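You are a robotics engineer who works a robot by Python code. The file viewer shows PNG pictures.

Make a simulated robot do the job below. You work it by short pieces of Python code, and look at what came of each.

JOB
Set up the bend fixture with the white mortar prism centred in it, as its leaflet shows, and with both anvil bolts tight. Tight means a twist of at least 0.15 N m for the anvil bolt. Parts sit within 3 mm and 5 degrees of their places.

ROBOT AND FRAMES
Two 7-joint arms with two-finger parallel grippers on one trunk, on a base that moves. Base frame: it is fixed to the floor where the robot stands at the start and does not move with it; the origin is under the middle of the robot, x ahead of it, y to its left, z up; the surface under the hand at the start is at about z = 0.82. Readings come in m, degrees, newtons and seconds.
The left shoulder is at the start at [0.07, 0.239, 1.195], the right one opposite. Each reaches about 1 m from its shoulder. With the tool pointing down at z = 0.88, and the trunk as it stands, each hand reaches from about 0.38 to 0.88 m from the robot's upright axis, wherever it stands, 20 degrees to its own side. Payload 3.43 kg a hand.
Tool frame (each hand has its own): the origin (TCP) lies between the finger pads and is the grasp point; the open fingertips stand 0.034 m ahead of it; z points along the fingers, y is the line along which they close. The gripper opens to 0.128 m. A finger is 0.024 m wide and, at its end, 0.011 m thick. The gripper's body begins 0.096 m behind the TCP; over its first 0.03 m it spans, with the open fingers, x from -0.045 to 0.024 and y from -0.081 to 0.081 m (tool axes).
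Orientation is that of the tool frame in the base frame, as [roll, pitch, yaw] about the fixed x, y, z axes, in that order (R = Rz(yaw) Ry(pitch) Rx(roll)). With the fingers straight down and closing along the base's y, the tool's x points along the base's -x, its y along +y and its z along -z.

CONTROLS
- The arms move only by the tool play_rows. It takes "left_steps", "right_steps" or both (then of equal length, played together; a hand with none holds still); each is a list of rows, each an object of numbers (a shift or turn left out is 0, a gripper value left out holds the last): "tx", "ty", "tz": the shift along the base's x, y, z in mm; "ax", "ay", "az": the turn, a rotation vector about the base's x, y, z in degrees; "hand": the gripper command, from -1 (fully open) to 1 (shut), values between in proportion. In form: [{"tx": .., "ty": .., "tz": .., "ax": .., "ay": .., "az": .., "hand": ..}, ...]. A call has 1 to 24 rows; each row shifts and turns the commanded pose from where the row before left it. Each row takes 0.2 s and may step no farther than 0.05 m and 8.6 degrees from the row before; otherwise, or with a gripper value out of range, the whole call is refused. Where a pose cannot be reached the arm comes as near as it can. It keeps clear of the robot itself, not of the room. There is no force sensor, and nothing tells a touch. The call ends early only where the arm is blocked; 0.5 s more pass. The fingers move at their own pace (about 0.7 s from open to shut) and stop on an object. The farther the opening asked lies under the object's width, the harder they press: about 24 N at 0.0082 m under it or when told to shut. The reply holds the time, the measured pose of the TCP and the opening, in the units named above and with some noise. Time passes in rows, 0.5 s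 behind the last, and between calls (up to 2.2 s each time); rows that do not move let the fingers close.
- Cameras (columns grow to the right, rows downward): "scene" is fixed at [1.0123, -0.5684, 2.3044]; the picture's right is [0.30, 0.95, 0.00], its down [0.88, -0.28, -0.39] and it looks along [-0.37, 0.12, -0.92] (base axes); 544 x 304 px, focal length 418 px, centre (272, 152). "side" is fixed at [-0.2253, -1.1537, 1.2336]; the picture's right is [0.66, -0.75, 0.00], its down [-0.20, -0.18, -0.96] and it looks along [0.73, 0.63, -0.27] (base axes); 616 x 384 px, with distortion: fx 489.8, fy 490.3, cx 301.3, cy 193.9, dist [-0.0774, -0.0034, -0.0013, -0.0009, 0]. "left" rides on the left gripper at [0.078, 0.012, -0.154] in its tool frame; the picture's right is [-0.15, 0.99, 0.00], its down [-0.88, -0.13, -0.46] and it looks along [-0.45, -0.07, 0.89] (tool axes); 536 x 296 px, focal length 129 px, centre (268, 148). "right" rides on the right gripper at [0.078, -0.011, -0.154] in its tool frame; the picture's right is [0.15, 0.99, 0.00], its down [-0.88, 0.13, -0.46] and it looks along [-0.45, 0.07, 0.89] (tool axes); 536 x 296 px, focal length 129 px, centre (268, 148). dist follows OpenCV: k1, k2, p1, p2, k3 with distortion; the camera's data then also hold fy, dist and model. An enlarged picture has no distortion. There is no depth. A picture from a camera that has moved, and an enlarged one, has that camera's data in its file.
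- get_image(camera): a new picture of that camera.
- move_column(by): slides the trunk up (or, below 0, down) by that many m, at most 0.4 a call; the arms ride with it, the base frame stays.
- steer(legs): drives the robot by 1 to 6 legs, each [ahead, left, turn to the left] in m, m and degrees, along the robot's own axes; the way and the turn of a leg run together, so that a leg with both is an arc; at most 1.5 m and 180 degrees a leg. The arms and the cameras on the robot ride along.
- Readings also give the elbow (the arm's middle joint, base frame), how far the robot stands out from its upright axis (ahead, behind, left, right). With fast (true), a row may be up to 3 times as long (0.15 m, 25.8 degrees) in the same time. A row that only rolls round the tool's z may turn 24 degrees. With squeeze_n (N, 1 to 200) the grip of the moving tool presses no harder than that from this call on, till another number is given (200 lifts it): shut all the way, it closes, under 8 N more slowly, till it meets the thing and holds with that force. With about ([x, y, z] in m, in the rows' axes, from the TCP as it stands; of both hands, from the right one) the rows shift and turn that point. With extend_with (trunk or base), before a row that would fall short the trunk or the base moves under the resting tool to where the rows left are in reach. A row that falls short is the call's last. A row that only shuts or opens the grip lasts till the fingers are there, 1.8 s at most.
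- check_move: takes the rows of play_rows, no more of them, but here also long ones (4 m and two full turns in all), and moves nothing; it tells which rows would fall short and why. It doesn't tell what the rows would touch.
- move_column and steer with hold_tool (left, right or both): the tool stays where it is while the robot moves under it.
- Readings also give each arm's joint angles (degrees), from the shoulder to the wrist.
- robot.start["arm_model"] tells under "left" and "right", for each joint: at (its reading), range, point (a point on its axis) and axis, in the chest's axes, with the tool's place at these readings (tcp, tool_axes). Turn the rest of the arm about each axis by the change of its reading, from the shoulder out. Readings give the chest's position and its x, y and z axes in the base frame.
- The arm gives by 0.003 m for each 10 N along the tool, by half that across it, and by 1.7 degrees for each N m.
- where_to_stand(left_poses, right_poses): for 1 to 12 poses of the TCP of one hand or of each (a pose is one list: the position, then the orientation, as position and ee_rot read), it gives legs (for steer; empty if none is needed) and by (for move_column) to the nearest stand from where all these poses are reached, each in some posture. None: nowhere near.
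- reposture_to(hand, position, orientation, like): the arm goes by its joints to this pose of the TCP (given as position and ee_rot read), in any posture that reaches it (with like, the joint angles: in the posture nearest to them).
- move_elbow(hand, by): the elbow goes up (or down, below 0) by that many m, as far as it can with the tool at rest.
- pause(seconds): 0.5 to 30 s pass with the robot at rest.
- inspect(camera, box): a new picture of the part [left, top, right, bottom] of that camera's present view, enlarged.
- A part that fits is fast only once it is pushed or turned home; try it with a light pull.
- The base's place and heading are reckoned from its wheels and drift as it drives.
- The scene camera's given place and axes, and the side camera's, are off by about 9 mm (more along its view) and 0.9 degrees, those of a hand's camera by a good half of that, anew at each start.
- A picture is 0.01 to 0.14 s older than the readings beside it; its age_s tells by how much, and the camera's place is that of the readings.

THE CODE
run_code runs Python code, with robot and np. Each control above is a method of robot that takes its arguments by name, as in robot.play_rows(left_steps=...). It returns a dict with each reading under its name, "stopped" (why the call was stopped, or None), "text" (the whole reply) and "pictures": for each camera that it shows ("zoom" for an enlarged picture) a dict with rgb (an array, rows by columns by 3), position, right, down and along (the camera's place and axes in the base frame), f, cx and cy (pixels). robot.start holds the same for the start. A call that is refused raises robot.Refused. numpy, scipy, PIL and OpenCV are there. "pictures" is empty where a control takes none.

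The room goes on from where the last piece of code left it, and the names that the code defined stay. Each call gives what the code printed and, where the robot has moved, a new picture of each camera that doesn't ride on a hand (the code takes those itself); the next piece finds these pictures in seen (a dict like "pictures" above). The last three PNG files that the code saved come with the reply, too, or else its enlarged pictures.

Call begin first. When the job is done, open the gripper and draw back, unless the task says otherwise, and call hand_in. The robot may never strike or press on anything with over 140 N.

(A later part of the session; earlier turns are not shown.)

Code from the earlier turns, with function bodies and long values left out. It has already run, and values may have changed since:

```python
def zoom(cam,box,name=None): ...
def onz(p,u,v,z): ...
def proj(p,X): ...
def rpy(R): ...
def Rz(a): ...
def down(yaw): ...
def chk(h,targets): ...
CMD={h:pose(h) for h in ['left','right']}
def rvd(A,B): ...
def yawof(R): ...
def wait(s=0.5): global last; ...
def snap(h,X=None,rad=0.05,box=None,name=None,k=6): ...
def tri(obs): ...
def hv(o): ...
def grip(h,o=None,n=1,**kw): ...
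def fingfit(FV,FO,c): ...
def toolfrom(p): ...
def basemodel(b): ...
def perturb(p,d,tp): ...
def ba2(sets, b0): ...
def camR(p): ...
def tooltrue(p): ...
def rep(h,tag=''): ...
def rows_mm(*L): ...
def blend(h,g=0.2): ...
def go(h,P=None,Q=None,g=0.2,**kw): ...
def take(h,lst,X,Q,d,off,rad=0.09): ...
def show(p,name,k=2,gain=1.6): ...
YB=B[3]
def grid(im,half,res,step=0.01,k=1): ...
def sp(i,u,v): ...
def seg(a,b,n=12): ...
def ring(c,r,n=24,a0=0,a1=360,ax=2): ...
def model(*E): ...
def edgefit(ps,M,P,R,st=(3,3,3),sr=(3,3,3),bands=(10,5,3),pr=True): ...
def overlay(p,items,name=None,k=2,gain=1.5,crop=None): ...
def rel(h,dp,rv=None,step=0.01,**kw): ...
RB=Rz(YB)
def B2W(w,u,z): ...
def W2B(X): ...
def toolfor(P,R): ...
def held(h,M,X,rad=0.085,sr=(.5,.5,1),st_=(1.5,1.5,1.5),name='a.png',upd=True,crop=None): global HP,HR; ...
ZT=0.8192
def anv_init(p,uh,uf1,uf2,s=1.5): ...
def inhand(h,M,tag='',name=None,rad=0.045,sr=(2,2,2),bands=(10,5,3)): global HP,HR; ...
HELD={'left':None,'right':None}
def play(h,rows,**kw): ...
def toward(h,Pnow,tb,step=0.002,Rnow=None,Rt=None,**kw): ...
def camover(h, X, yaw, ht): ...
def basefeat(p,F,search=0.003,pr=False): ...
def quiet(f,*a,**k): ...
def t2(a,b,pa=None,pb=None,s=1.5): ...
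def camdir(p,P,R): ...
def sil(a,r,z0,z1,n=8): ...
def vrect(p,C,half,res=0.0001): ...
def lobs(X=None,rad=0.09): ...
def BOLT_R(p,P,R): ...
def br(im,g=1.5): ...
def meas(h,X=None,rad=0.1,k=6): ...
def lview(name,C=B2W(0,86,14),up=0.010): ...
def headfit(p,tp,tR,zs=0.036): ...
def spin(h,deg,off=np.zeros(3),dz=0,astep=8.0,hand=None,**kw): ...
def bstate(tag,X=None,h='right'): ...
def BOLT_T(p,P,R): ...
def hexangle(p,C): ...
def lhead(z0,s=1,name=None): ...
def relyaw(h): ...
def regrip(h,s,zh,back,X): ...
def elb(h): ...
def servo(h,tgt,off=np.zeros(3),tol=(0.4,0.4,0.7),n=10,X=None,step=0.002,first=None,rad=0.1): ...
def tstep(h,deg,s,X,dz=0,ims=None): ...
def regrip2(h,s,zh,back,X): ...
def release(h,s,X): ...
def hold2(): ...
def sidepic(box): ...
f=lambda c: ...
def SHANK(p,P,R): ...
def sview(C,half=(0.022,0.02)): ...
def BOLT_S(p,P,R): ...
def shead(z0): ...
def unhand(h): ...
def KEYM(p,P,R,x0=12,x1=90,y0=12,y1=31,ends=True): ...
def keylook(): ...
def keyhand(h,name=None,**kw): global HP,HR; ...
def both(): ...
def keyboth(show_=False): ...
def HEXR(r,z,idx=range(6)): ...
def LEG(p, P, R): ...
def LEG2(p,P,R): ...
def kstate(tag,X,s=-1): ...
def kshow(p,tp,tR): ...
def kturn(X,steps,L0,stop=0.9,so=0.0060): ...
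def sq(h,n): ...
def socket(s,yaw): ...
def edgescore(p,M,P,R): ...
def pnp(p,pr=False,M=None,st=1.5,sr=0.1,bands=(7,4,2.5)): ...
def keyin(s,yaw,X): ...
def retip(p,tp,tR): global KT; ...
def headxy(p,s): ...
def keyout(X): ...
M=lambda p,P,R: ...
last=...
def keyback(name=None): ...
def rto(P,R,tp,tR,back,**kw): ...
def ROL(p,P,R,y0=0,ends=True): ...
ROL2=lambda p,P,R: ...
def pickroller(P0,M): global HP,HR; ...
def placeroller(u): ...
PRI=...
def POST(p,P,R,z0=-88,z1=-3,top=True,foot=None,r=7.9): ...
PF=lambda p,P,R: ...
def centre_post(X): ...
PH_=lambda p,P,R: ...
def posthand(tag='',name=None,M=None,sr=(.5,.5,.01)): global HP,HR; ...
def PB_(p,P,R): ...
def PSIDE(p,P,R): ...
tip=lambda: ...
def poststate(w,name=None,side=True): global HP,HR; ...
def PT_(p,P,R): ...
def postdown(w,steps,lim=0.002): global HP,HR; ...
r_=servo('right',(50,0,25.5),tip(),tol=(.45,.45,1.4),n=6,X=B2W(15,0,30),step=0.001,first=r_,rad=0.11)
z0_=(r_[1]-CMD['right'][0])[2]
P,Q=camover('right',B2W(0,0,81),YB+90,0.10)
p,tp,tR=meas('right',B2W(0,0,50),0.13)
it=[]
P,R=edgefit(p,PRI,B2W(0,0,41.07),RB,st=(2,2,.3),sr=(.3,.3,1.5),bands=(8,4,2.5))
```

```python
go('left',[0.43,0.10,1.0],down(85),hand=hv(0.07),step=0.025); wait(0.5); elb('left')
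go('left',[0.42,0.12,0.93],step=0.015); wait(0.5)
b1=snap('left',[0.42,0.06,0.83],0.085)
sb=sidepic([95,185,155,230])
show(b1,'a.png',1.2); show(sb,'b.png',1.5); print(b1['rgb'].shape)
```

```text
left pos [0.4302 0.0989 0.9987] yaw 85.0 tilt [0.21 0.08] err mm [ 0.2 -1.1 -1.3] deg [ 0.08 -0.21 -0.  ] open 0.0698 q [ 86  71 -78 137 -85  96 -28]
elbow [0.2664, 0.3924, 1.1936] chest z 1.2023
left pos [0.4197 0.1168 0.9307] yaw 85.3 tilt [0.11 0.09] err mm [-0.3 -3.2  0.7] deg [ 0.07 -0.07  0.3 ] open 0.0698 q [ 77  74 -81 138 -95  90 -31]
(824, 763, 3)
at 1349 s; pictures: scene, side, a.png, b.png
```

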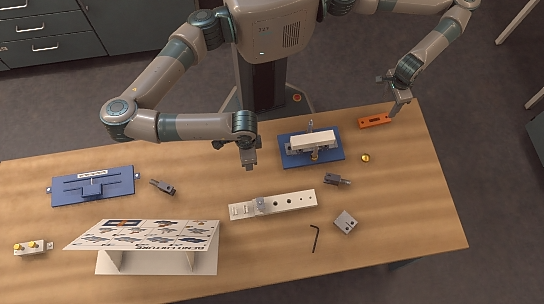

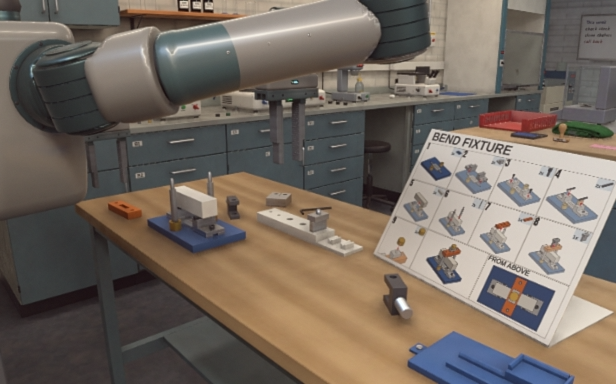

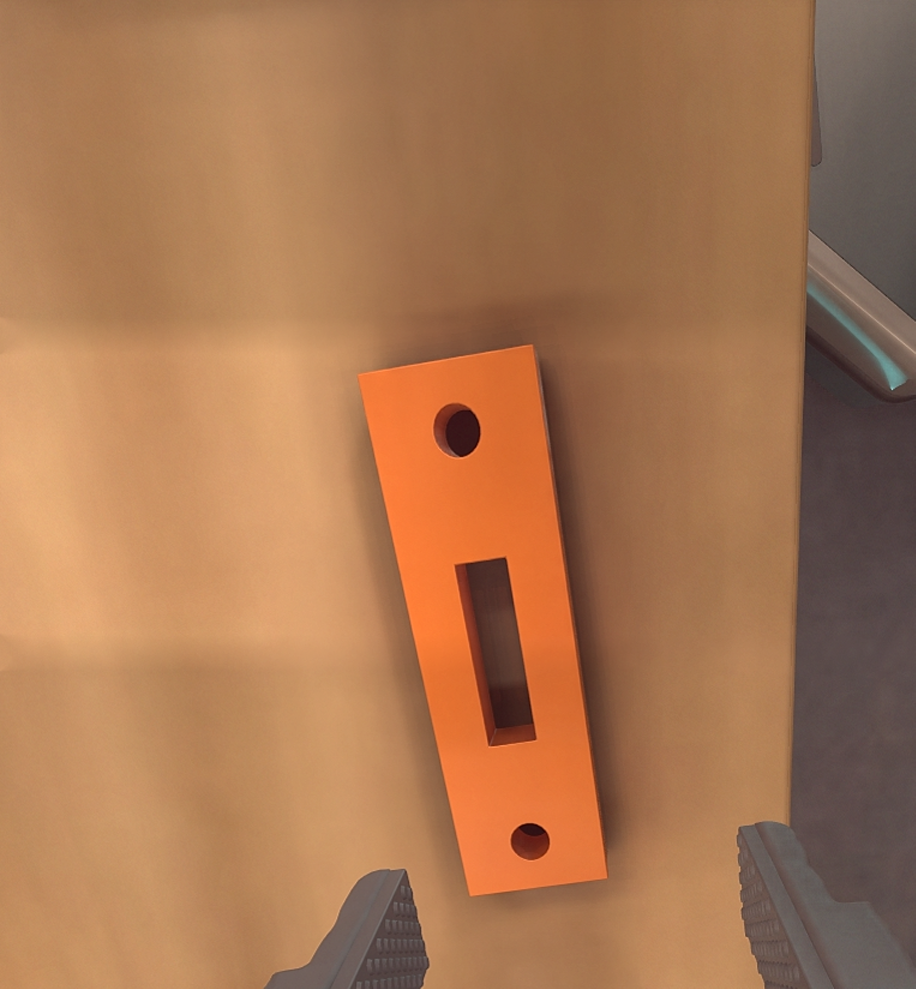

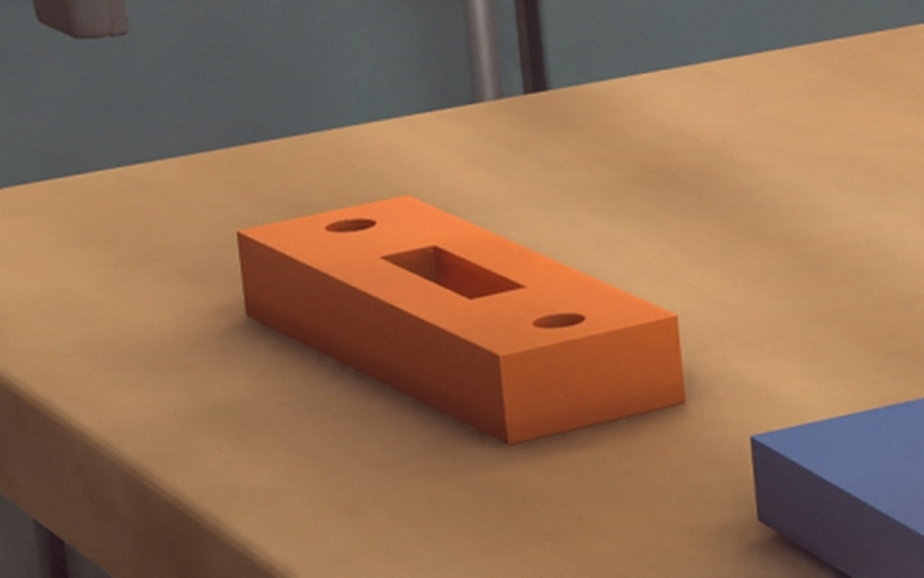

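```python
def ob(p,uv,s): return (p,(uv[0]+.5)/s-.5,(uv[1]+.5)/s-.5)
for a_,b_ in [((358,375),(677,316)),((533,345),(499,355)),((607,878),(237,232)),((470,895),(409,196)),((457,430),(558,320)),((530,841),(350,225))]:
    print(*tri([ob(b1,a_,1.2),ob(sb,b_,1.5)]))
X,_=tri([ob(b1,(533,345),1.2),ob(sb,(499,355),1.5)])
for hgt in (0.016,0.018,0.020): print(hgt,(proj(sb,X-[0,0,hgt])-proj(sb,X))*1.5)
for zt in (ZT+0.018,ZT+0.020):
    pts=np.array([onz(*ob(b1,uv,1.2),zt) for uv in [(358,375),(533,345),(607,878),(470,895),(457,430),(530,841),(455,564),(506,557),(536,740),(488,746),(433.5,432),(480.5,428)]])
    c=(pts[4]+pts[5])/2; d=pts[5]-pts[4]; yb=np.degrees(np.arctan2(d[1],d[0])); print(c,yb); print(np.round((pts-c)@Rz(yb)*1000,2)[:,:2].tolist())
```

```text
[0.4442 0.0061 0.8403] [array([-1.9, -0.6]), array([-1.6,  0.5])]
[0.4045 0.0092 0.8408] [array([-1.8, -0.6]), array([-1.6,  0.3])]
[0.4147 0.1365 0.8406] [array([-1.6, -0.5]), array([-1.8, -0. ])]
[0.4541 0.1332 0.8405] [array([-2. , -0.5]), array([-2.1,  0.3])]
[0.4254 0.0213 0.8409] [array([-1.6, -0.5]), array([-1.4,  0.3])]
[0.4332 0.121  0.8409] [array([-1.5, -0.4]), array([-1.6,  0.1])]
0.016 [ 7.7733 72.7363]
0.018 [ 8.7413 81.7941]
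0.02 [ 9.7085 90.8444]
[0.4293 0.0719 0.8372] 85.55155517744664
[[-64.58, -20.03], [-64.65, 20.18], [64.93, 20.02], [64.69, -19.97], [-50.8, 0.0], [50.8, 0.0], [-22.74, -6.29], [-22.55, 6.42], [22.89, 6.34], [22.7, -6.68], [-51.17, -5.48], [-50.44, 5.47]]
[0.4291 0.0716 0.8392] 85.55155517744664
[[-64.06, -19.87], [-64.13, 20.02], [64.41, 19.86], [64.17, -19.81], [-50.4, 0.0], [50.4, 0.0], [-22.56, -6.24], [-22.37, 6.37], [22.71, 6.29], [22.51, -6.62], [-50.76, -5.44], [-50.03, 5.43]]
at 1349 s; pictures: none, as the robot has not moved
```

```python
a_,b_=63.65,19.75
BRG=model(seg([-a_,-b_,0],[a_,-b_,0],16),seg([-a_,b_,0],[a_,b_,0],16),seg([-a_,-b_,0],[-a_,b_,0],8),seg([a_,-b_,0],[a_,b_,0],8),ring([-50,0,0],5.4,14),ring([50,0,0],5.4,14),
  seg([-22.35,-6.33,0],[22.35,-6.33,0],6),seg([-22.35,6.33,0],[22.35,6.33,0],6),seg([-22.35,-6.33,0],[-22.35,6.33,0],3),seg([22.35,-6.33,0],[22.35,6.33,0],3))
PBr,RBr=edgefit(b1,BRG,np.array([0.429,0.0713,0.841]),Rz(85.55),st=(2,2,2),sr=(.3,.3,1),bands=(6,3)); print(PBr,rpy(RBr))
go('left',PBr+[0,0,0.065],down(85.55),step=0.01,verbose=False); wait(0.5)
def brglook(P0,R0):
    p=snap('left',P0,0.08); tp,tR=tooltrue(p)
    P,R=edgefit(p,BRG,P0,R0,st=(2,2,2),sr=(.3,.3,1),bands=(8,4,2.5),pr=False); print('bridge',P,'in tool',np.round(tR.T@(P-tp)*1000,2),'dyaw',np.round(rpy(R)[2]-yawof(tR),2),'tilt',np.round(np.degrees((tR.T@R)[:2,2]),2))
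    return p,P,R,tp,tR
p,P,R,tp,tR=brglook(PBr,RBr)
e=P+[0,0,0.019]-tp; assert np.linalg.norm(e[:2])<0.006
rel('left',e,step=0.005); wait(0.5)
p,P,R,tp,tR=brglook(P,R); overlay(p,[(BRG,P,R)],'a.png',k=1.2,crop=150); elb('left')
show(sidepic([85,170,165,230]),'b.png',1.5)
```

```text
fit [-0.18  0.01  0.95 -0.16 -0.01  0.02] n 94 inl 1.00 sd [0.04 0.05 0.19 0.21 0.28 0.05]
[0.4288 0.0713 0.842 ] [-0.0242  0.1548 85.5684]
bridge [0.4304 0.0709 0.8404] in tool [ 0.22 -1.   65.71] dyaw 0.26 tilt [-0.37 -0.11]
left pos [0.429  0.07   0.8595] yaw 85.3 tilt [0.11 0.09] err mm [-1.3 -0.8 -0.9] deg [ 0.05 -0.08 -0.2 ] open 0.0698 q [  70   66  -86  136 -106   86  -24]
bridge [0.4296 0.0715 0.8421] in tool [ 0.17  0.1  17.91] dyaw 0.25 tilt [-0.37 -0.11]
elbow [0.2859, 0.3756, 1.1302] chest z 1.1977
at 1355 s; pictures: scene, side, a.png, b.png
```

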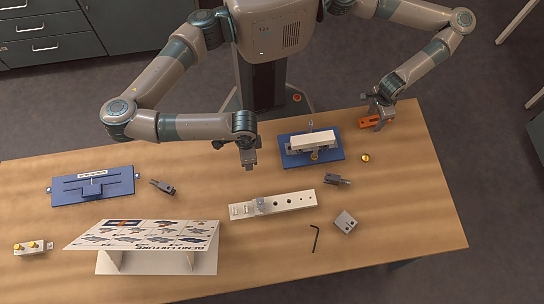

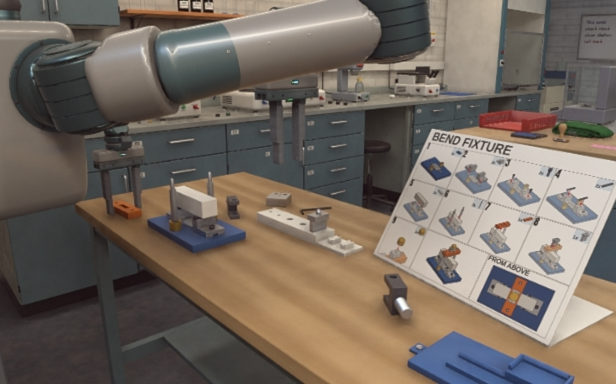

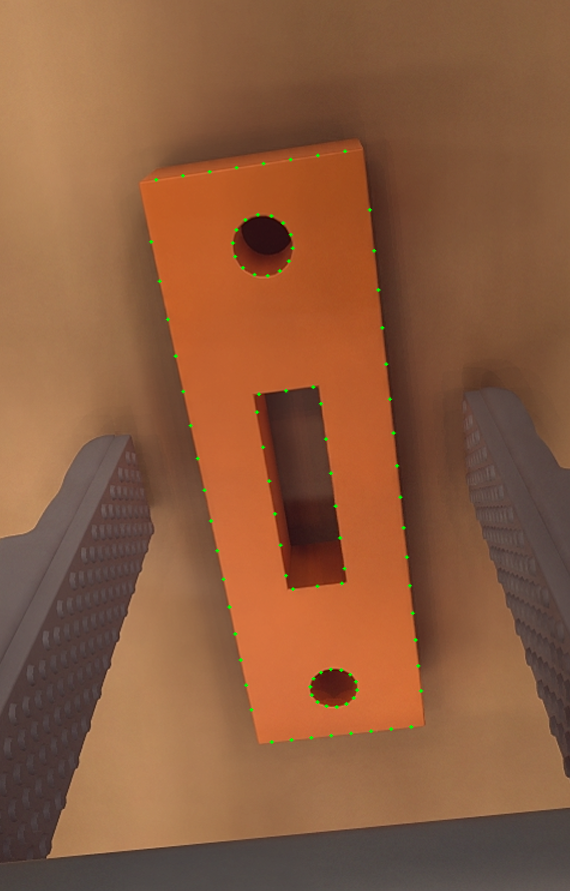

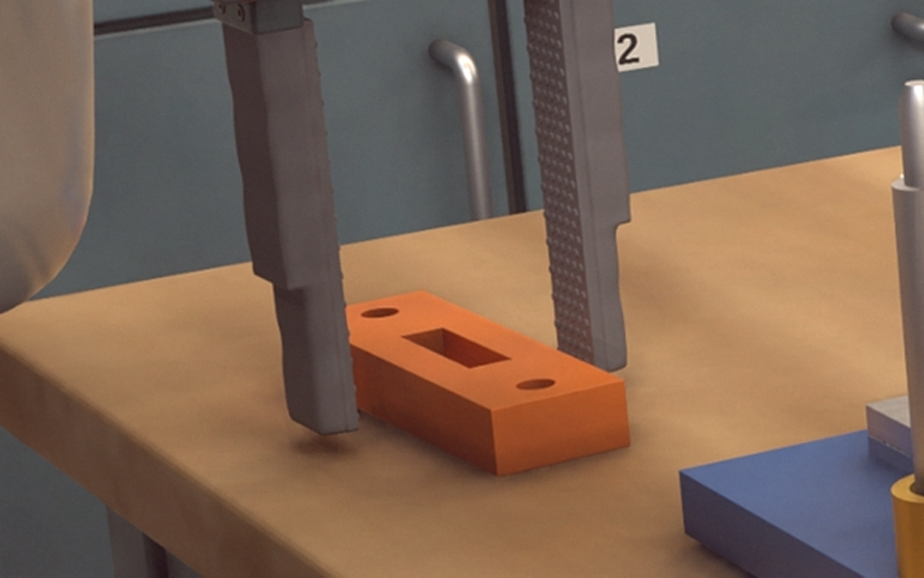

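```python
rel('left',[0,0,-0.002],step=0.0007); wait(0.5)
p,P,R,tp,tR=brglook(P,R)
HP,HR=tR.T@(P-tp),tR.T@R
grip('left',0.050,2); sq('left',8); wait(0.5); sq('left',200); HELD['left']=last['left_opening']
inhand('left',BRG,'gripped',rad=0.07)
rel('left',[0,0,0.007],step=0.002); wait(0.5)
inhand('left',BRG,'7up',rad=0.07)
wait(3)
_=inhand('left',BRG,'3s','a.png',rad=0.07)
show(sidepic([85,170,165,230]),'b.png',1.5)
```

```text
left pos [0.4295 0.0722 0.8579] yaw 85.3 tilt [0.11 0.09] err mm [-0.8  1.4 -0.5] deg [ 0.05 -0.08 -0.2 ] open 0.0698 q [  70   66  -86  136 -107   86  -24]
bridge [0.4299 0.0723 0.842 ] in tool [ 0.85  0.11 15.95] dyaw 0.24 tilt [-0.43 -0.16]
left opening 0.0499
squeeze 8 opening 0.0398
squeeze 200 opening 0.0396
gripped t 1359.6 in tool [ 0.71  0.05 16.26] tilt [-0.26 -0.05] open 0.0396
left pos [0.4288 0.0727 0.8627] yaw 85.8 tilt [-0.1   0.01] err mm [-1.5  1.9 -2.7] deg [-0.03  0.12  0.3 ] open 0.0396 q [  70   66  -85  136 -106   86  -24]
7up t 1361.3 in tool [ 0.73  0.04 16.24] tilt [-0.25 -0.16] open 0.0396
3s t 1364.3 in tool [ 0.71  0.05 16.25] tilt [-0.27 -0.08] open 0.0396
at 1364 s; pictures: scene, side, a.png, b.png
```

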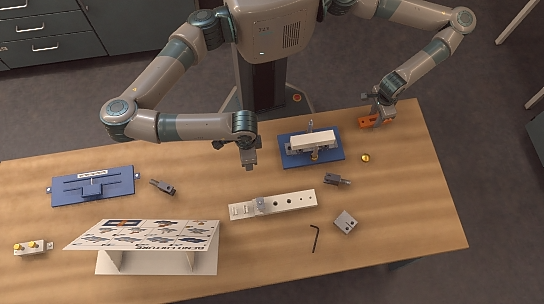

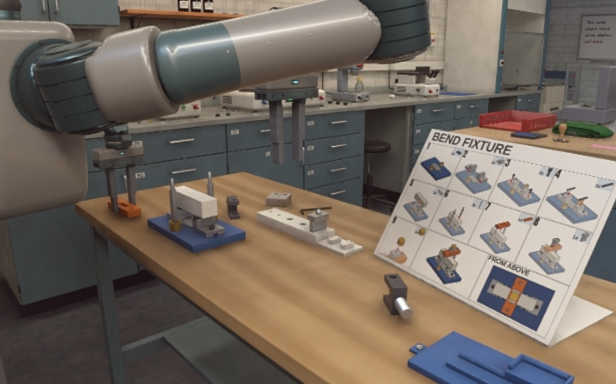

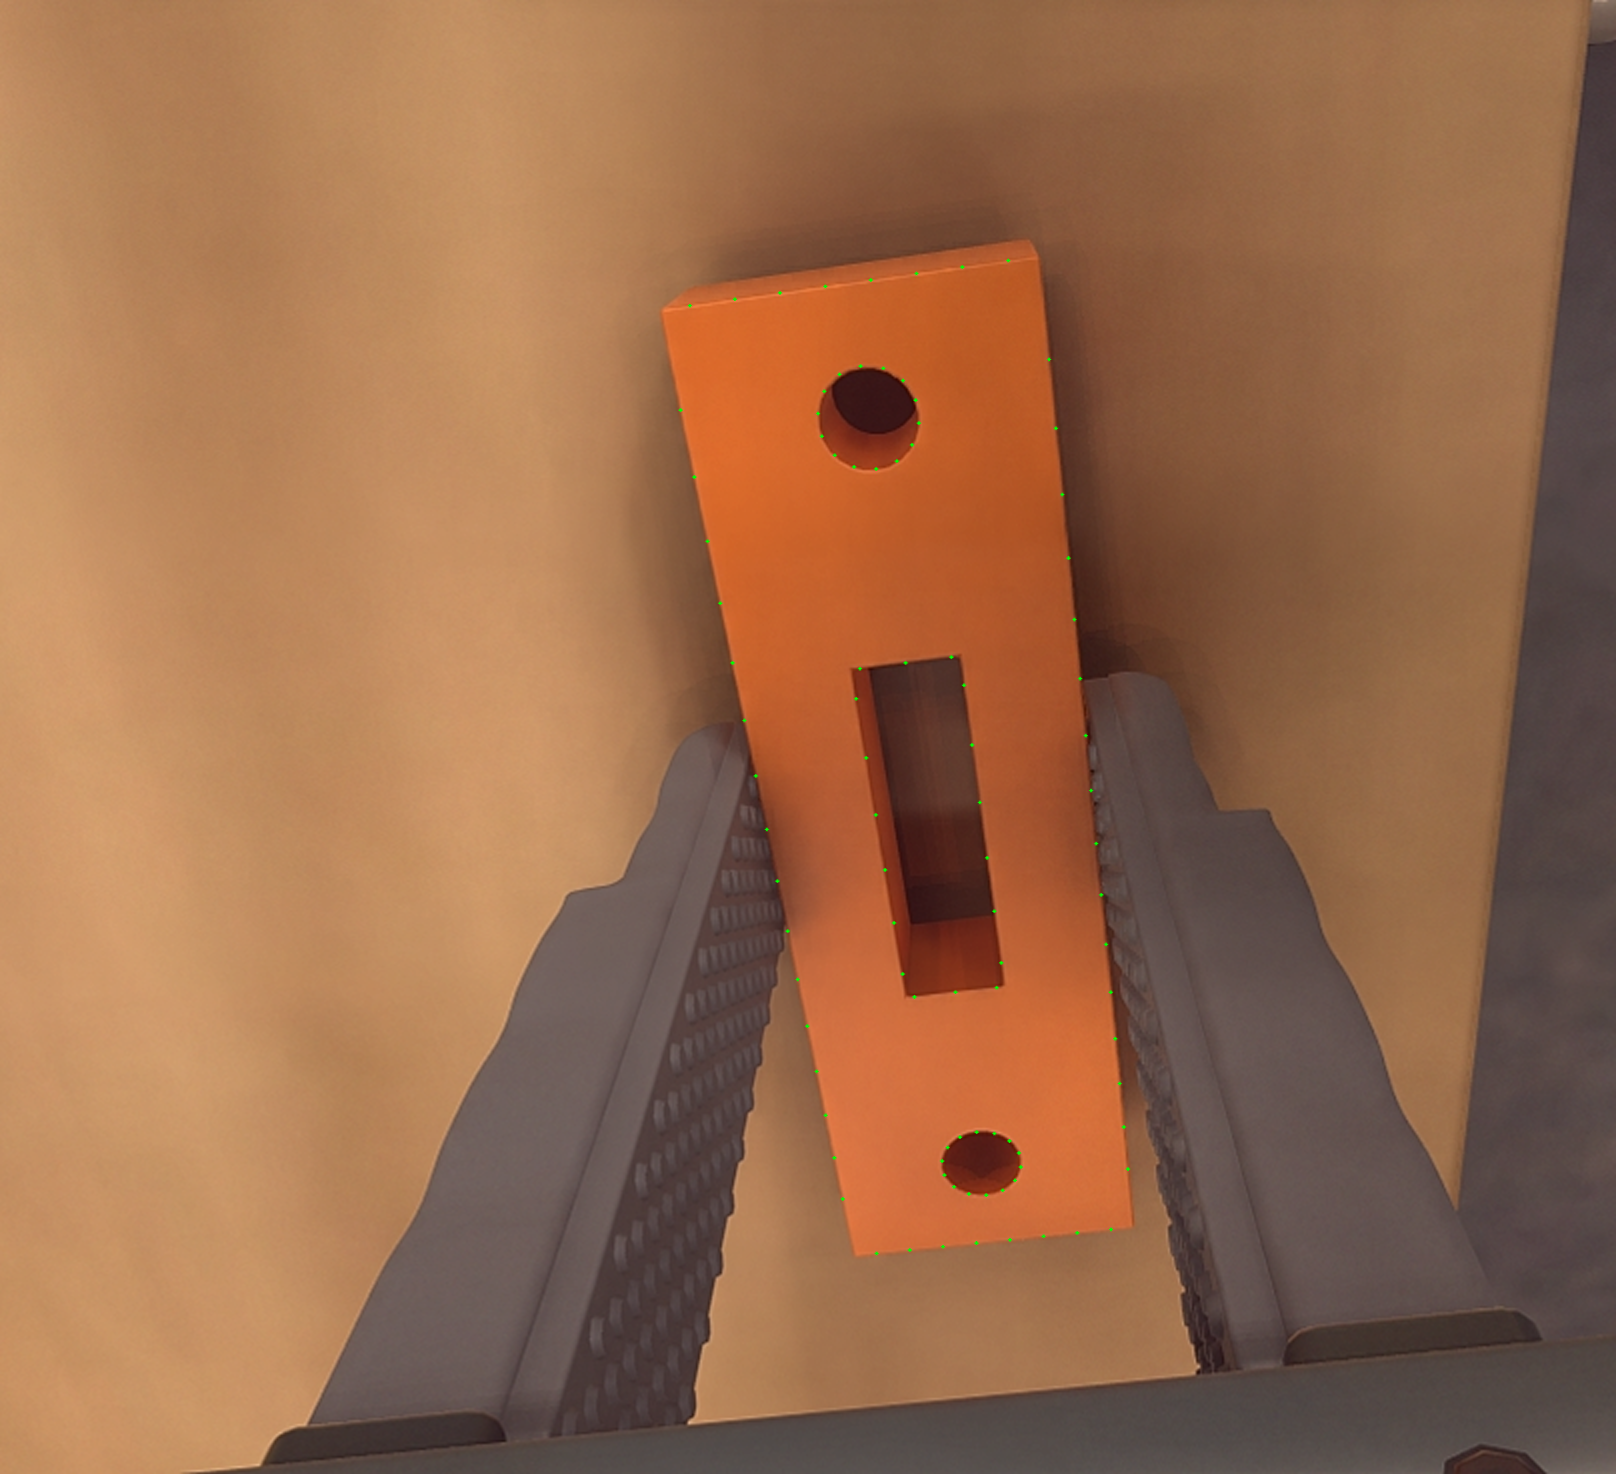

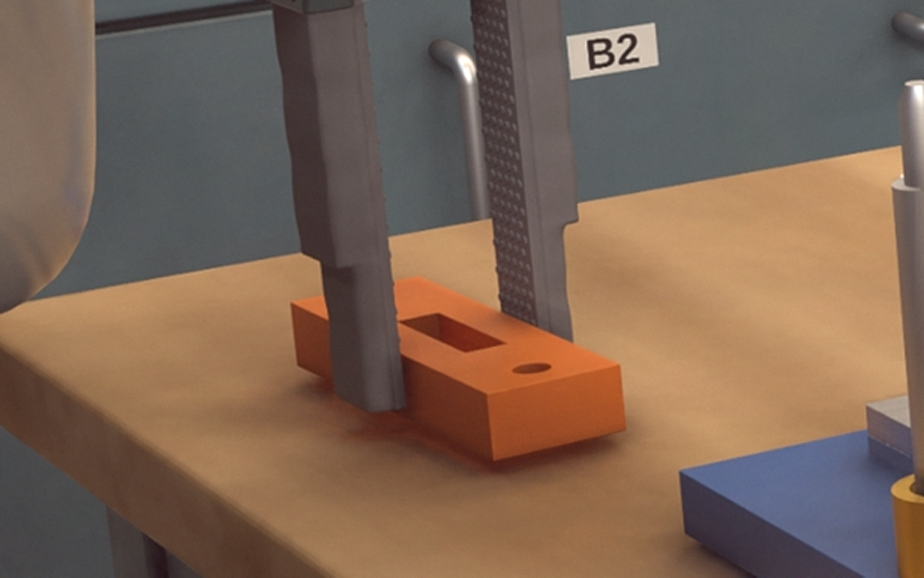

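```python
Pt_,Qt_=toolfor(B2W(0,0,165),RB); print(Pt_,yawof(Qt_))
print(chk('left',[([0.47,0.08,0.885],down(40)),([0.47,0.08,0.885],Qt_),([0.47,0.03,1.02],Qt_),(Pt_,Qt_),(Pt_-[0,0,0.047],Qt_)]))
rel('left',[0,0,0.015],step=0.004,verbose=False)
go('left',[0.47,0.08,0.885],Qt_,step=0.008,astep=5,g=0.1); wait(0.5); inhand('left',BRG,'turned',rad=0.07)
go('left',[0.47,0.03,1.025],step=0.012,g=0.1); wait(0.5); inhand('left',BRG,'up',rad=0.07)
go('left',Pt_,Qt_,step=0.012,g=0.1); wait(0.5); elb('left')
p,P,R=held('left',BRG,B2W(0,0,60),rad=0.12)
```

```text
[ 0.4603 -0.2092  1.0229] -8.171507328527996
every row is in reach
left pos [0.4713 0.0817 0.8823] yaw -8.0 tilt [ 0.09 -0.11] err mm [ 1.3  1.7 -2.7] deg [0.01 0.17 0.17] open 0.0396 q [  78   65  -89  130 -100   86 -123]
turned t 1370.4 in tool [ 0.54 -0.03 16.51] tilt [-0.13  0.21] open 0.0396
left pos [0.4701 0.029  1.0251] yaw -7.9 tilt [ 0.09 -0.11] err mm [ 0.1 -1.   0.1] deg [0.01 0.15 0.25] open 0.0396 q [  92   58  -80  132  -82   98 -113]
up t 1374.0 in tool [ 0.75  0.07 15.86] tilt [-0.52 -0.09] open 0.0396
left pos [ 0.4612 -0.2117  1.0225] yaw -8.0 tilt [ 0.2  -0.03] err mm [ 0.9 -2.5 -0.4] deg [0.09 0.06 0.17] open 0.0396 q [ 94  22 -84 124 -82  94 -85]
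elbow [0.501, 0.1224, 1.2313] chest z 1.1936
pnp [ 0.52 -0.84 -0.65] [-0.06 -0.03 -0.03] 1625
fit [ 0.04 -0.03 -0.14 -0.07 -0.09  0.01] n 94 inl 0.99 sd [0.06 0.03 0.19 0.35 0.15 0.04]
part in base [  0.3   -0.84 164.5 ] rot [-0.01  0.28  0.27] in tool [ 0.7  0.  16. ] true-cmd [ 0.1 -0.6 -0.7]
at 1380 s; pictures: scene, side, a.png
```

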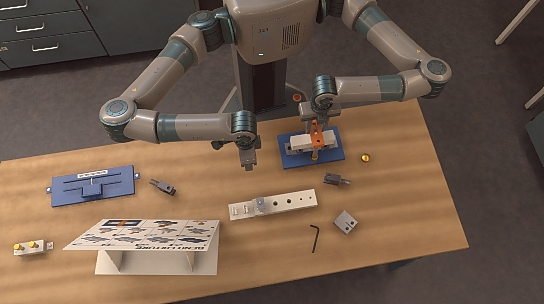

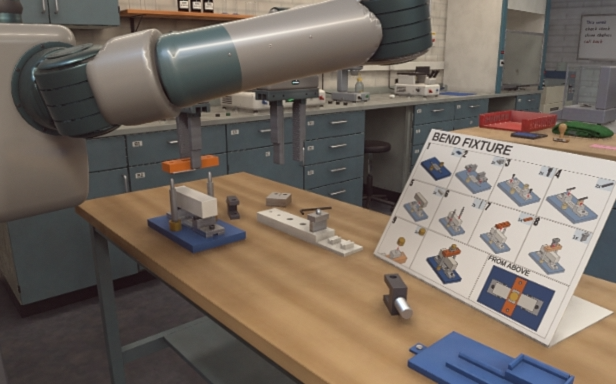

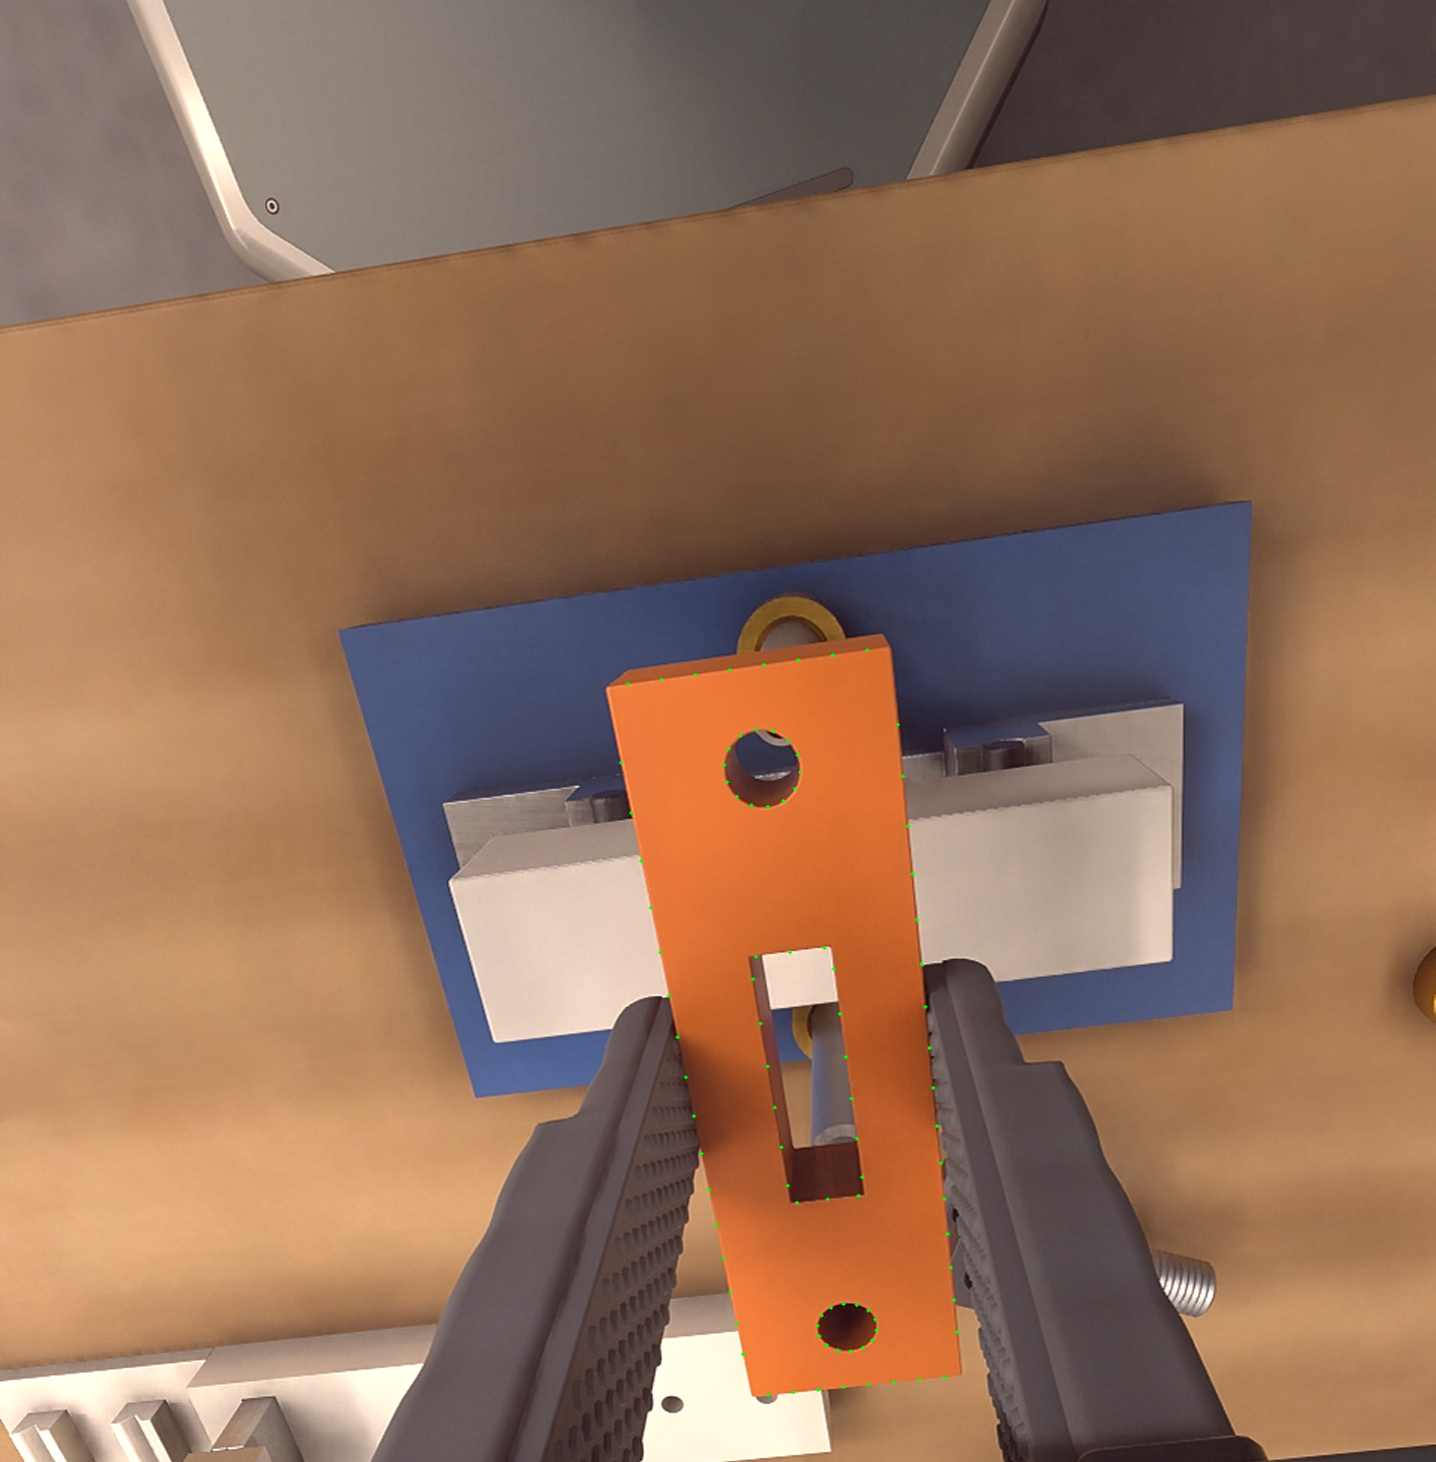

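```python
rel('left',[0,0,-0.014],rv=[0,-0.2,-0.2],step=0.003,verbose=False); wait(0.5)
r_=servo('left',(0,0,149),HP,tol=(.5,.5,1.2),n=6,X=B2W(10,0,20),step=0.001,rad=0.12)
p,P,R=held('left',BRG,B2W(10,0,50),rad=0.12,crop=100)
s=pnp(sidepic([135,140,265,255]),st=1,sr=.05,bands=(4,2.5))
BOT=model(ring([-50,0,-20],5.4,14),ring([50,0,-20],5.4,14),seg([-a_,-b_,-20],[a_,-b_,-20]),seg([-a_,-b_,-20],[-a_,b_,-20]),seg([-a_,-b_,0],[a_,-b_,0]),seg([-a_,-b_,0],[-a_,b_,0]))
s2=sidepic([150,150,230,200]); 
for k_ in('position','right','down','along'): pass
overlay(s,[(BOT,P,R)],'b.png',k=4,crop=150)
```

```text
at [ -0.14  -2.27 150.23] tilt [ 0.13 -0.04] yaw 0.46 try 0
  at [ -0.16   0.85 149.55] tilt [ 0.08 -0.06] yaw 0.46 try 1
  at [ -0.05   0.74 149.6 ] tilt [ 0.02 -0.11] yaw 0.51 try 2
  at [ -0.28   0.31 148.95] tilt [-0.04 -0.12] yaw 0.50 try 3
pnp [-0.77 -0.7  -0.51] [ 0.09 -0.09 -0.1 ] 1615
fit [ 0.04  0.01 -0.01 -0.01  0.07  0.  ] n 94 inl 1.00 sd [0.06 0.03 0.2  0.35 0.15 0.04]
part in base [ -0.28   0.53 148.97] rot [-0.1   0.51  0.3 ] in tool [ 0.7  0.1 16. ] true-cmd [-0.7 -0.5 -0.8]
at 1386 s; pictures: scene, side, a.png, b.png
```

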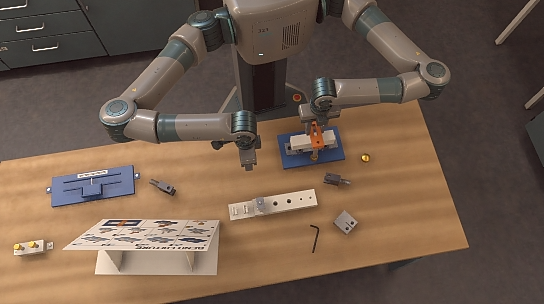

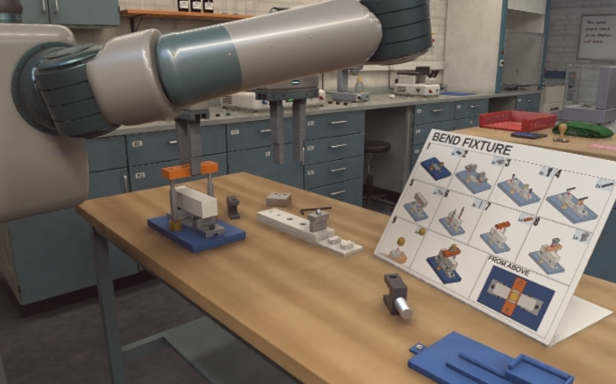

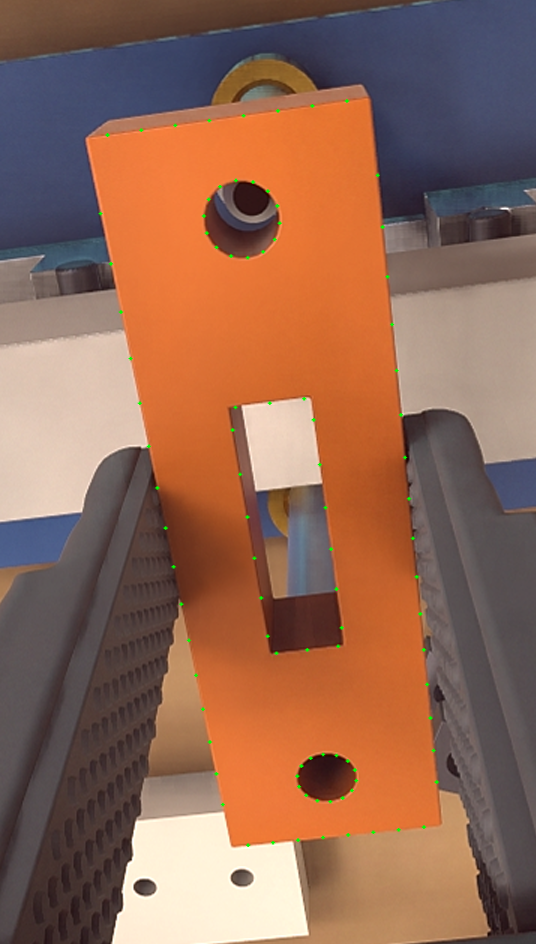

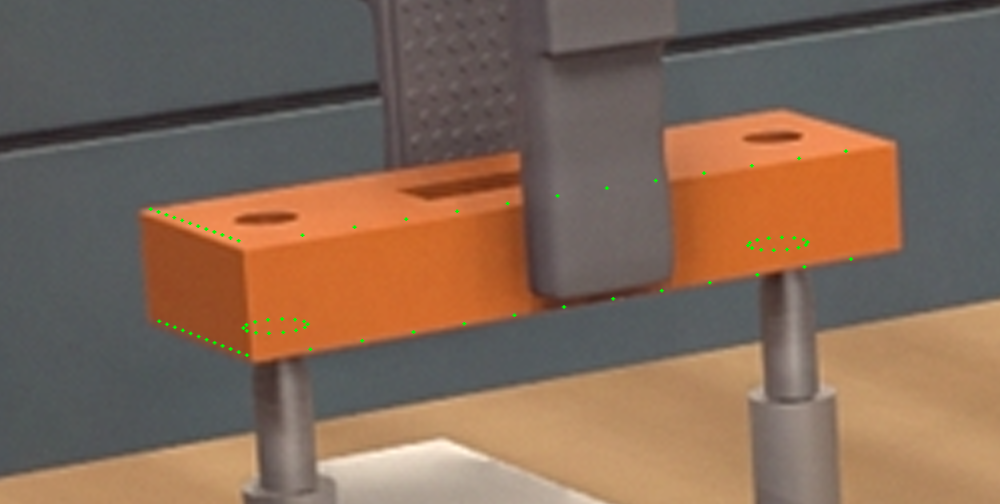

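```python
rel('left',[0,-0.0003,-0.001],rv=[0,0,-0.3],step=0.001,verbose=False); wait(0.5)
for dz in (0.006,0.005,0.006,0.006,0.004,0.003):
    rel('left',[0,0,-dz],step=0.001,verbose=False); wait(0.5)
    p,P,R=held('left',BRG,B2W(10,0,50),rad=0.12,crop=100); tp,tR=tooltrue(p)
    if (tp-CMD['left'][0])[2]>0.0015: print('blocked'); break
show(sidepic([150,150,240,215]),'b.png',1.5)
```

```text
pnp [0.83 0.48 0.77] [ 0.09 -0.01 -0.2 ] 1633
fit [-0.   -0.02 -0.13 -0.08 -0.12  0.01] n 94 inl 0.97 sd [0.06 0.03 0.2  0.35 0.15 0.04]
part in base [ -0.49   0.24 142.89] rot [-0.04  0.25 -0.22] in tool [ 0.7  0.  16.1] true-cmd [-0.9 -0.4  0.3]
pnp [0.14 0.96 1.21] [-0.01 -0.   -0.04] 1589
fit [-0.01 -0.01  0.04 -0.03  0.   -0.02] n 94 inl 0.98 sd [0.06 0.03 0.19 0.35 0.15 0.04]
part in base [ -0.7    0.17 136.28] rot [-0.05  0.36 -0.24] in tool [ 0.7  0.  16.1] true-cmd [-1.1 -0.5 -1.4]
pnp [-0.94  0.44 -0.37] [ 0.2  -0.06 -0.08] 1592
fit [ 0.09 -0.04 -0.24 -0.08 -0.09  0.02] n 94 inl 0.98 sd [0.06 0.03 0.19 0.35 0.15 0.04]
part in base [  1.14   0.15 131.09] rot [-0.28  0.33 -0.19] in tool [ 0.6  0.  16.3] true-cmd [ 0.6 -0.7 -0.4]
pnp [ 0.12 -0.53 -0.69] [-0.01 -0.01 -0.08] 1619
fit [-0.04  0.02  0.02  0.   -0.04  0.01] n 94 inl 0.97 sd [0.06 0.03 0.19 0.35 0.15 0.04]
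part in base [ -0.59  -0.38 125.63] rot [-0.16  0.18 -0.2 ] in tool [ 0.6  0.  16.3] true-cmd [-1.2 -1.   0.2]
pnp [-0.2   0.33 -0.45] [-0.02  0.02 -0.12] 1596
fit [-0.02  0.01  0.17  0.07  0.03 -0.03] n 94 inl 0.97 sd [0.06 0.03 0.19 0.34 0.15 0.04]
part in base [ -0.49  -0.03 121.87] rot [-0.06  0.25 -0.23] in tool [ 0.6  0.  16.2] true-cmd [-1.  -0.7  0.3]
pnp [-0.07  0.48 -0.46] [ 0.01 -0.07 -0.1 ] 1591
fit [ 0.   -0.   -0.04 -0.03 -0.   -0.01] n 94 inl 0.95 sd [0.06 0.03 0.19 0.34 0.15 0.04]
part in base [ -0.1   -0.68 120.81] rot [ 0.07  0.22 -0.24] in tool [ 0.6  0.  16.2] true-cmd [-0.7 -1.4  2.2]
blocked
at 1397 s; pictures: scene, side, a.png, b.png
```

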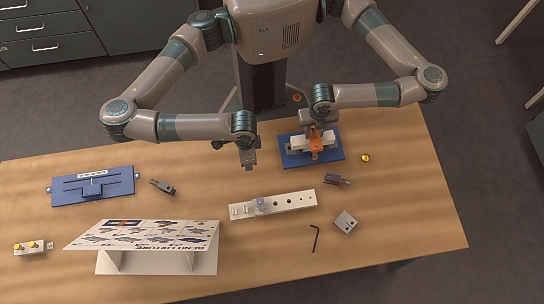

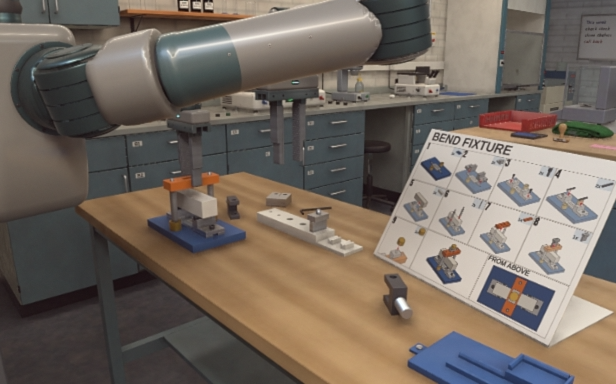

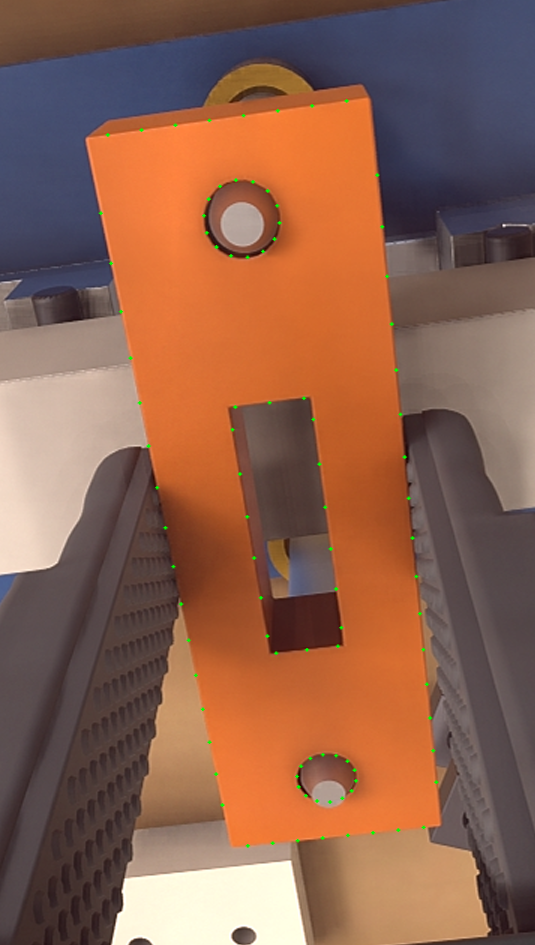

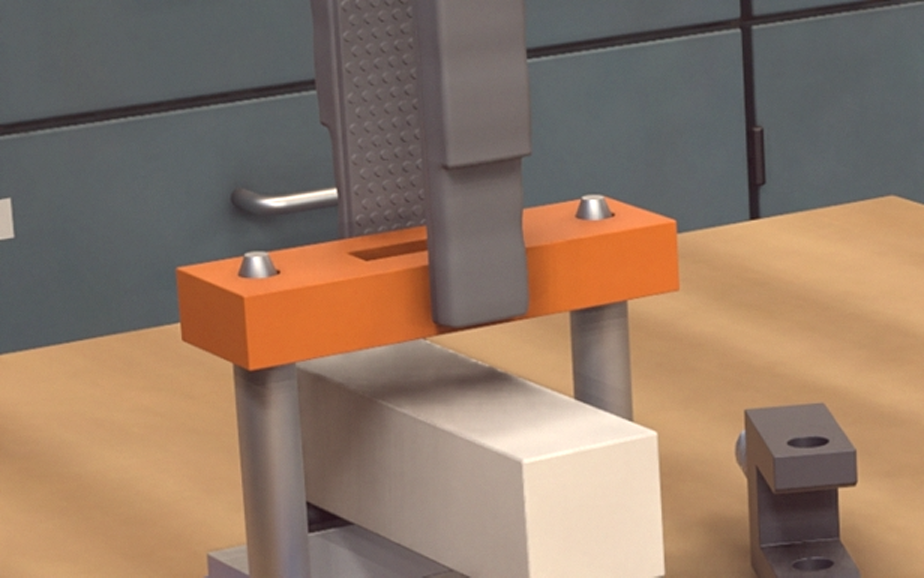

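```python
rel('left',[0.0003,0.0005,0.0015],step=0.0007,verbose=False); wait(0.5)
HELD['left']=None; grip('left',0.046,2); grip('left',0.06,2)
rel('left',[0,0,0.03],step=0.005,verbose=False); rel('left',[0,0,0.03],step=0.01); wait(0.5)
p,tp,tR=meas('left',B2W(10,0,50),0.12)
PBs,RBs=edgefit(p,BRG,B2W(0,0,120.7),RB,st=(1,1,1),sr=(.3,.3,.5),bands=(6,3)); print(W2B(PBs),rvd(RBs,RB))
go('left',[0.50,-0.08,1.05],step=0.02,verbose=False)
XC=np.array([0.56,-0.026,0.83])
P,Q=camover('left',XC,0,0.075); P[1]=XC[1]; go('left',[P[0],P[1],1.0],Q,step=0.02,verbose=False); go('left',P,Q,step=0.015); wait(0.5)
c1=snap('left',XC,0.04); show(c1,'a.png',2)
z=zoom('scene',[350,142,380,172],'b.png')
```

```text
left opening 0.0458
left opening 0.0601
left pos [ 0.4598 -0.2095  1.0387] yaw -8.6 tilt [ 0.4  -0.06] err mm [-1.3 -1.5  0.8] deg [0.06 0.05 0.05] open 0.0601 q [ 95  22 -82 124 -81  95 -85]
fit [-0.19 -0.29  0.22 -0.02  0.14 -0.2 ] n 94 inl 0.98 sd [0.07 0.04 0.27 0.28 0.19 0.05]
[ -0.1445  -0.3149 120.9161] [-0.0231  0.1394 -0.1976]
left pos [ 0.639  -0.0232  0.9041] yaw 0.2 tilt [-0.2 -0.1] err mm [-1.7  2.8 -0.9] deg [-0.1  0.2  0.2] open 0.0601 q [  82   40  -86  100  -96   89 -120]
at 1411 s; pictures: scene, side, a.png, b.png
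```

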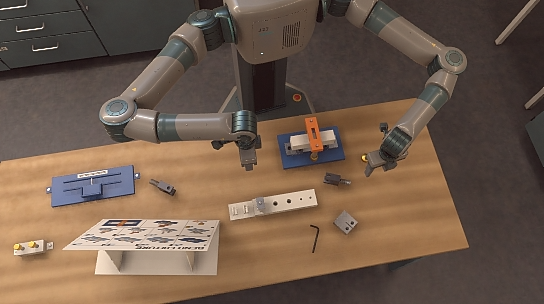

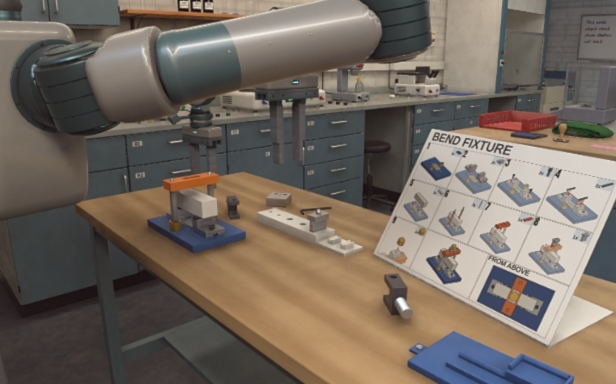

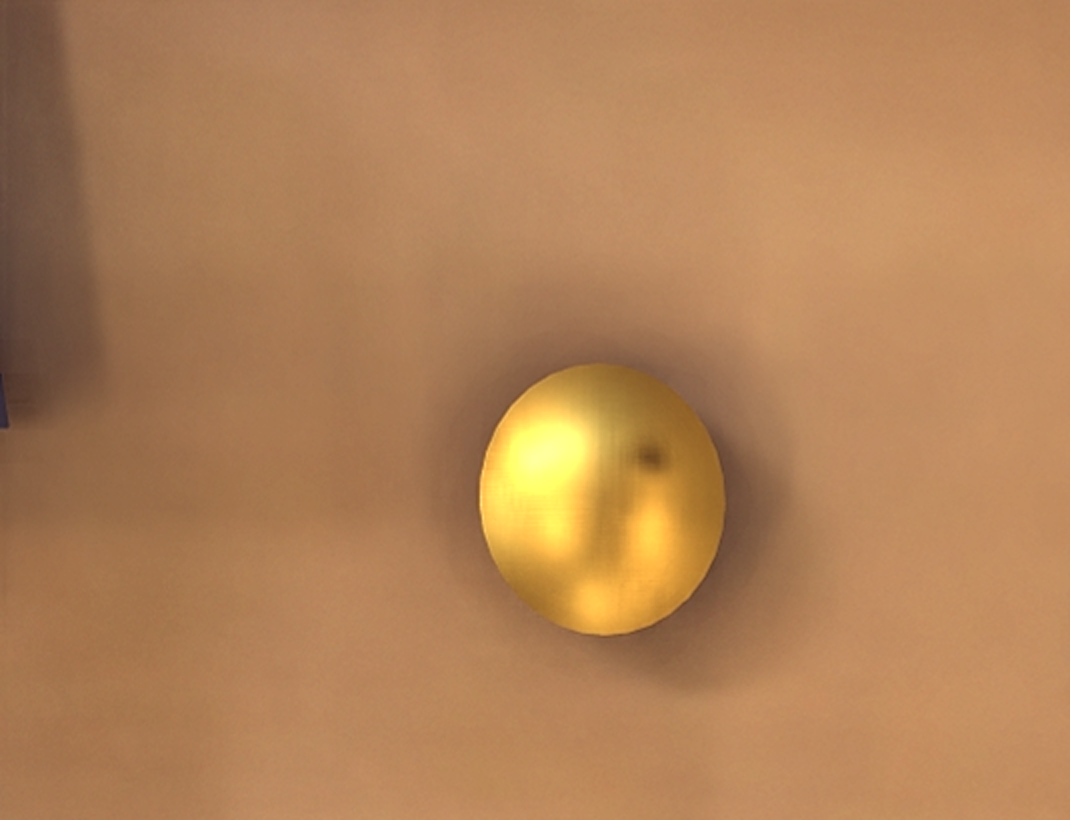

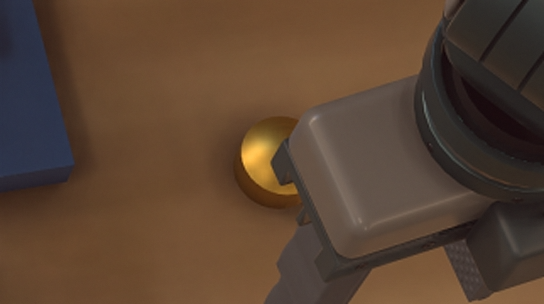

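```python
go('left',[0.56,0.11,0.91],step=0.015); wait(0.5)
c2=snap('left',XC,0.04); show(c2,'b.png',2)
XP=np.array([0.6235,-0.4645,0.883])
go('right',XP+[0,0,0.16],down(81.65),hand=hv(0.066),step=0.02,verbose=False)
go('right',XP+[0,0,0.065],step=0.012); wait(0.5); elb('right')
g1=snap('right',XP+[0,0,-0.01],0.05); show(g1,'a.png',2)
sg=sidepic([295,195,345,240]); show(sg,'c.png',1.5)
```

```text
left pos [0.5602 0.1091 0.911 ] yaw 0.1 tilt [-0.1 -0.3] err mm [ 0.2 -0.9  1. ] deg [-0.28  0.06  0.06] open 0.0601 q [  81   61  -86  113  -95   88 -127]
right pos [ 0.6248 -0.4633  0.9463] yaw 81.8 tilt [0.33 0.16] err mm [ 1.3  1.2 -1.7] deg [ 0.12 -0.26  0.12] open 0.0657 q [ 95  42 -99 104  92 -83 -20]
elbow [0.4293, -0.7418, 1.2219] chest z 1.2008
at 1418 s; pictures: scene, side, b.png, a.png, c.png
```

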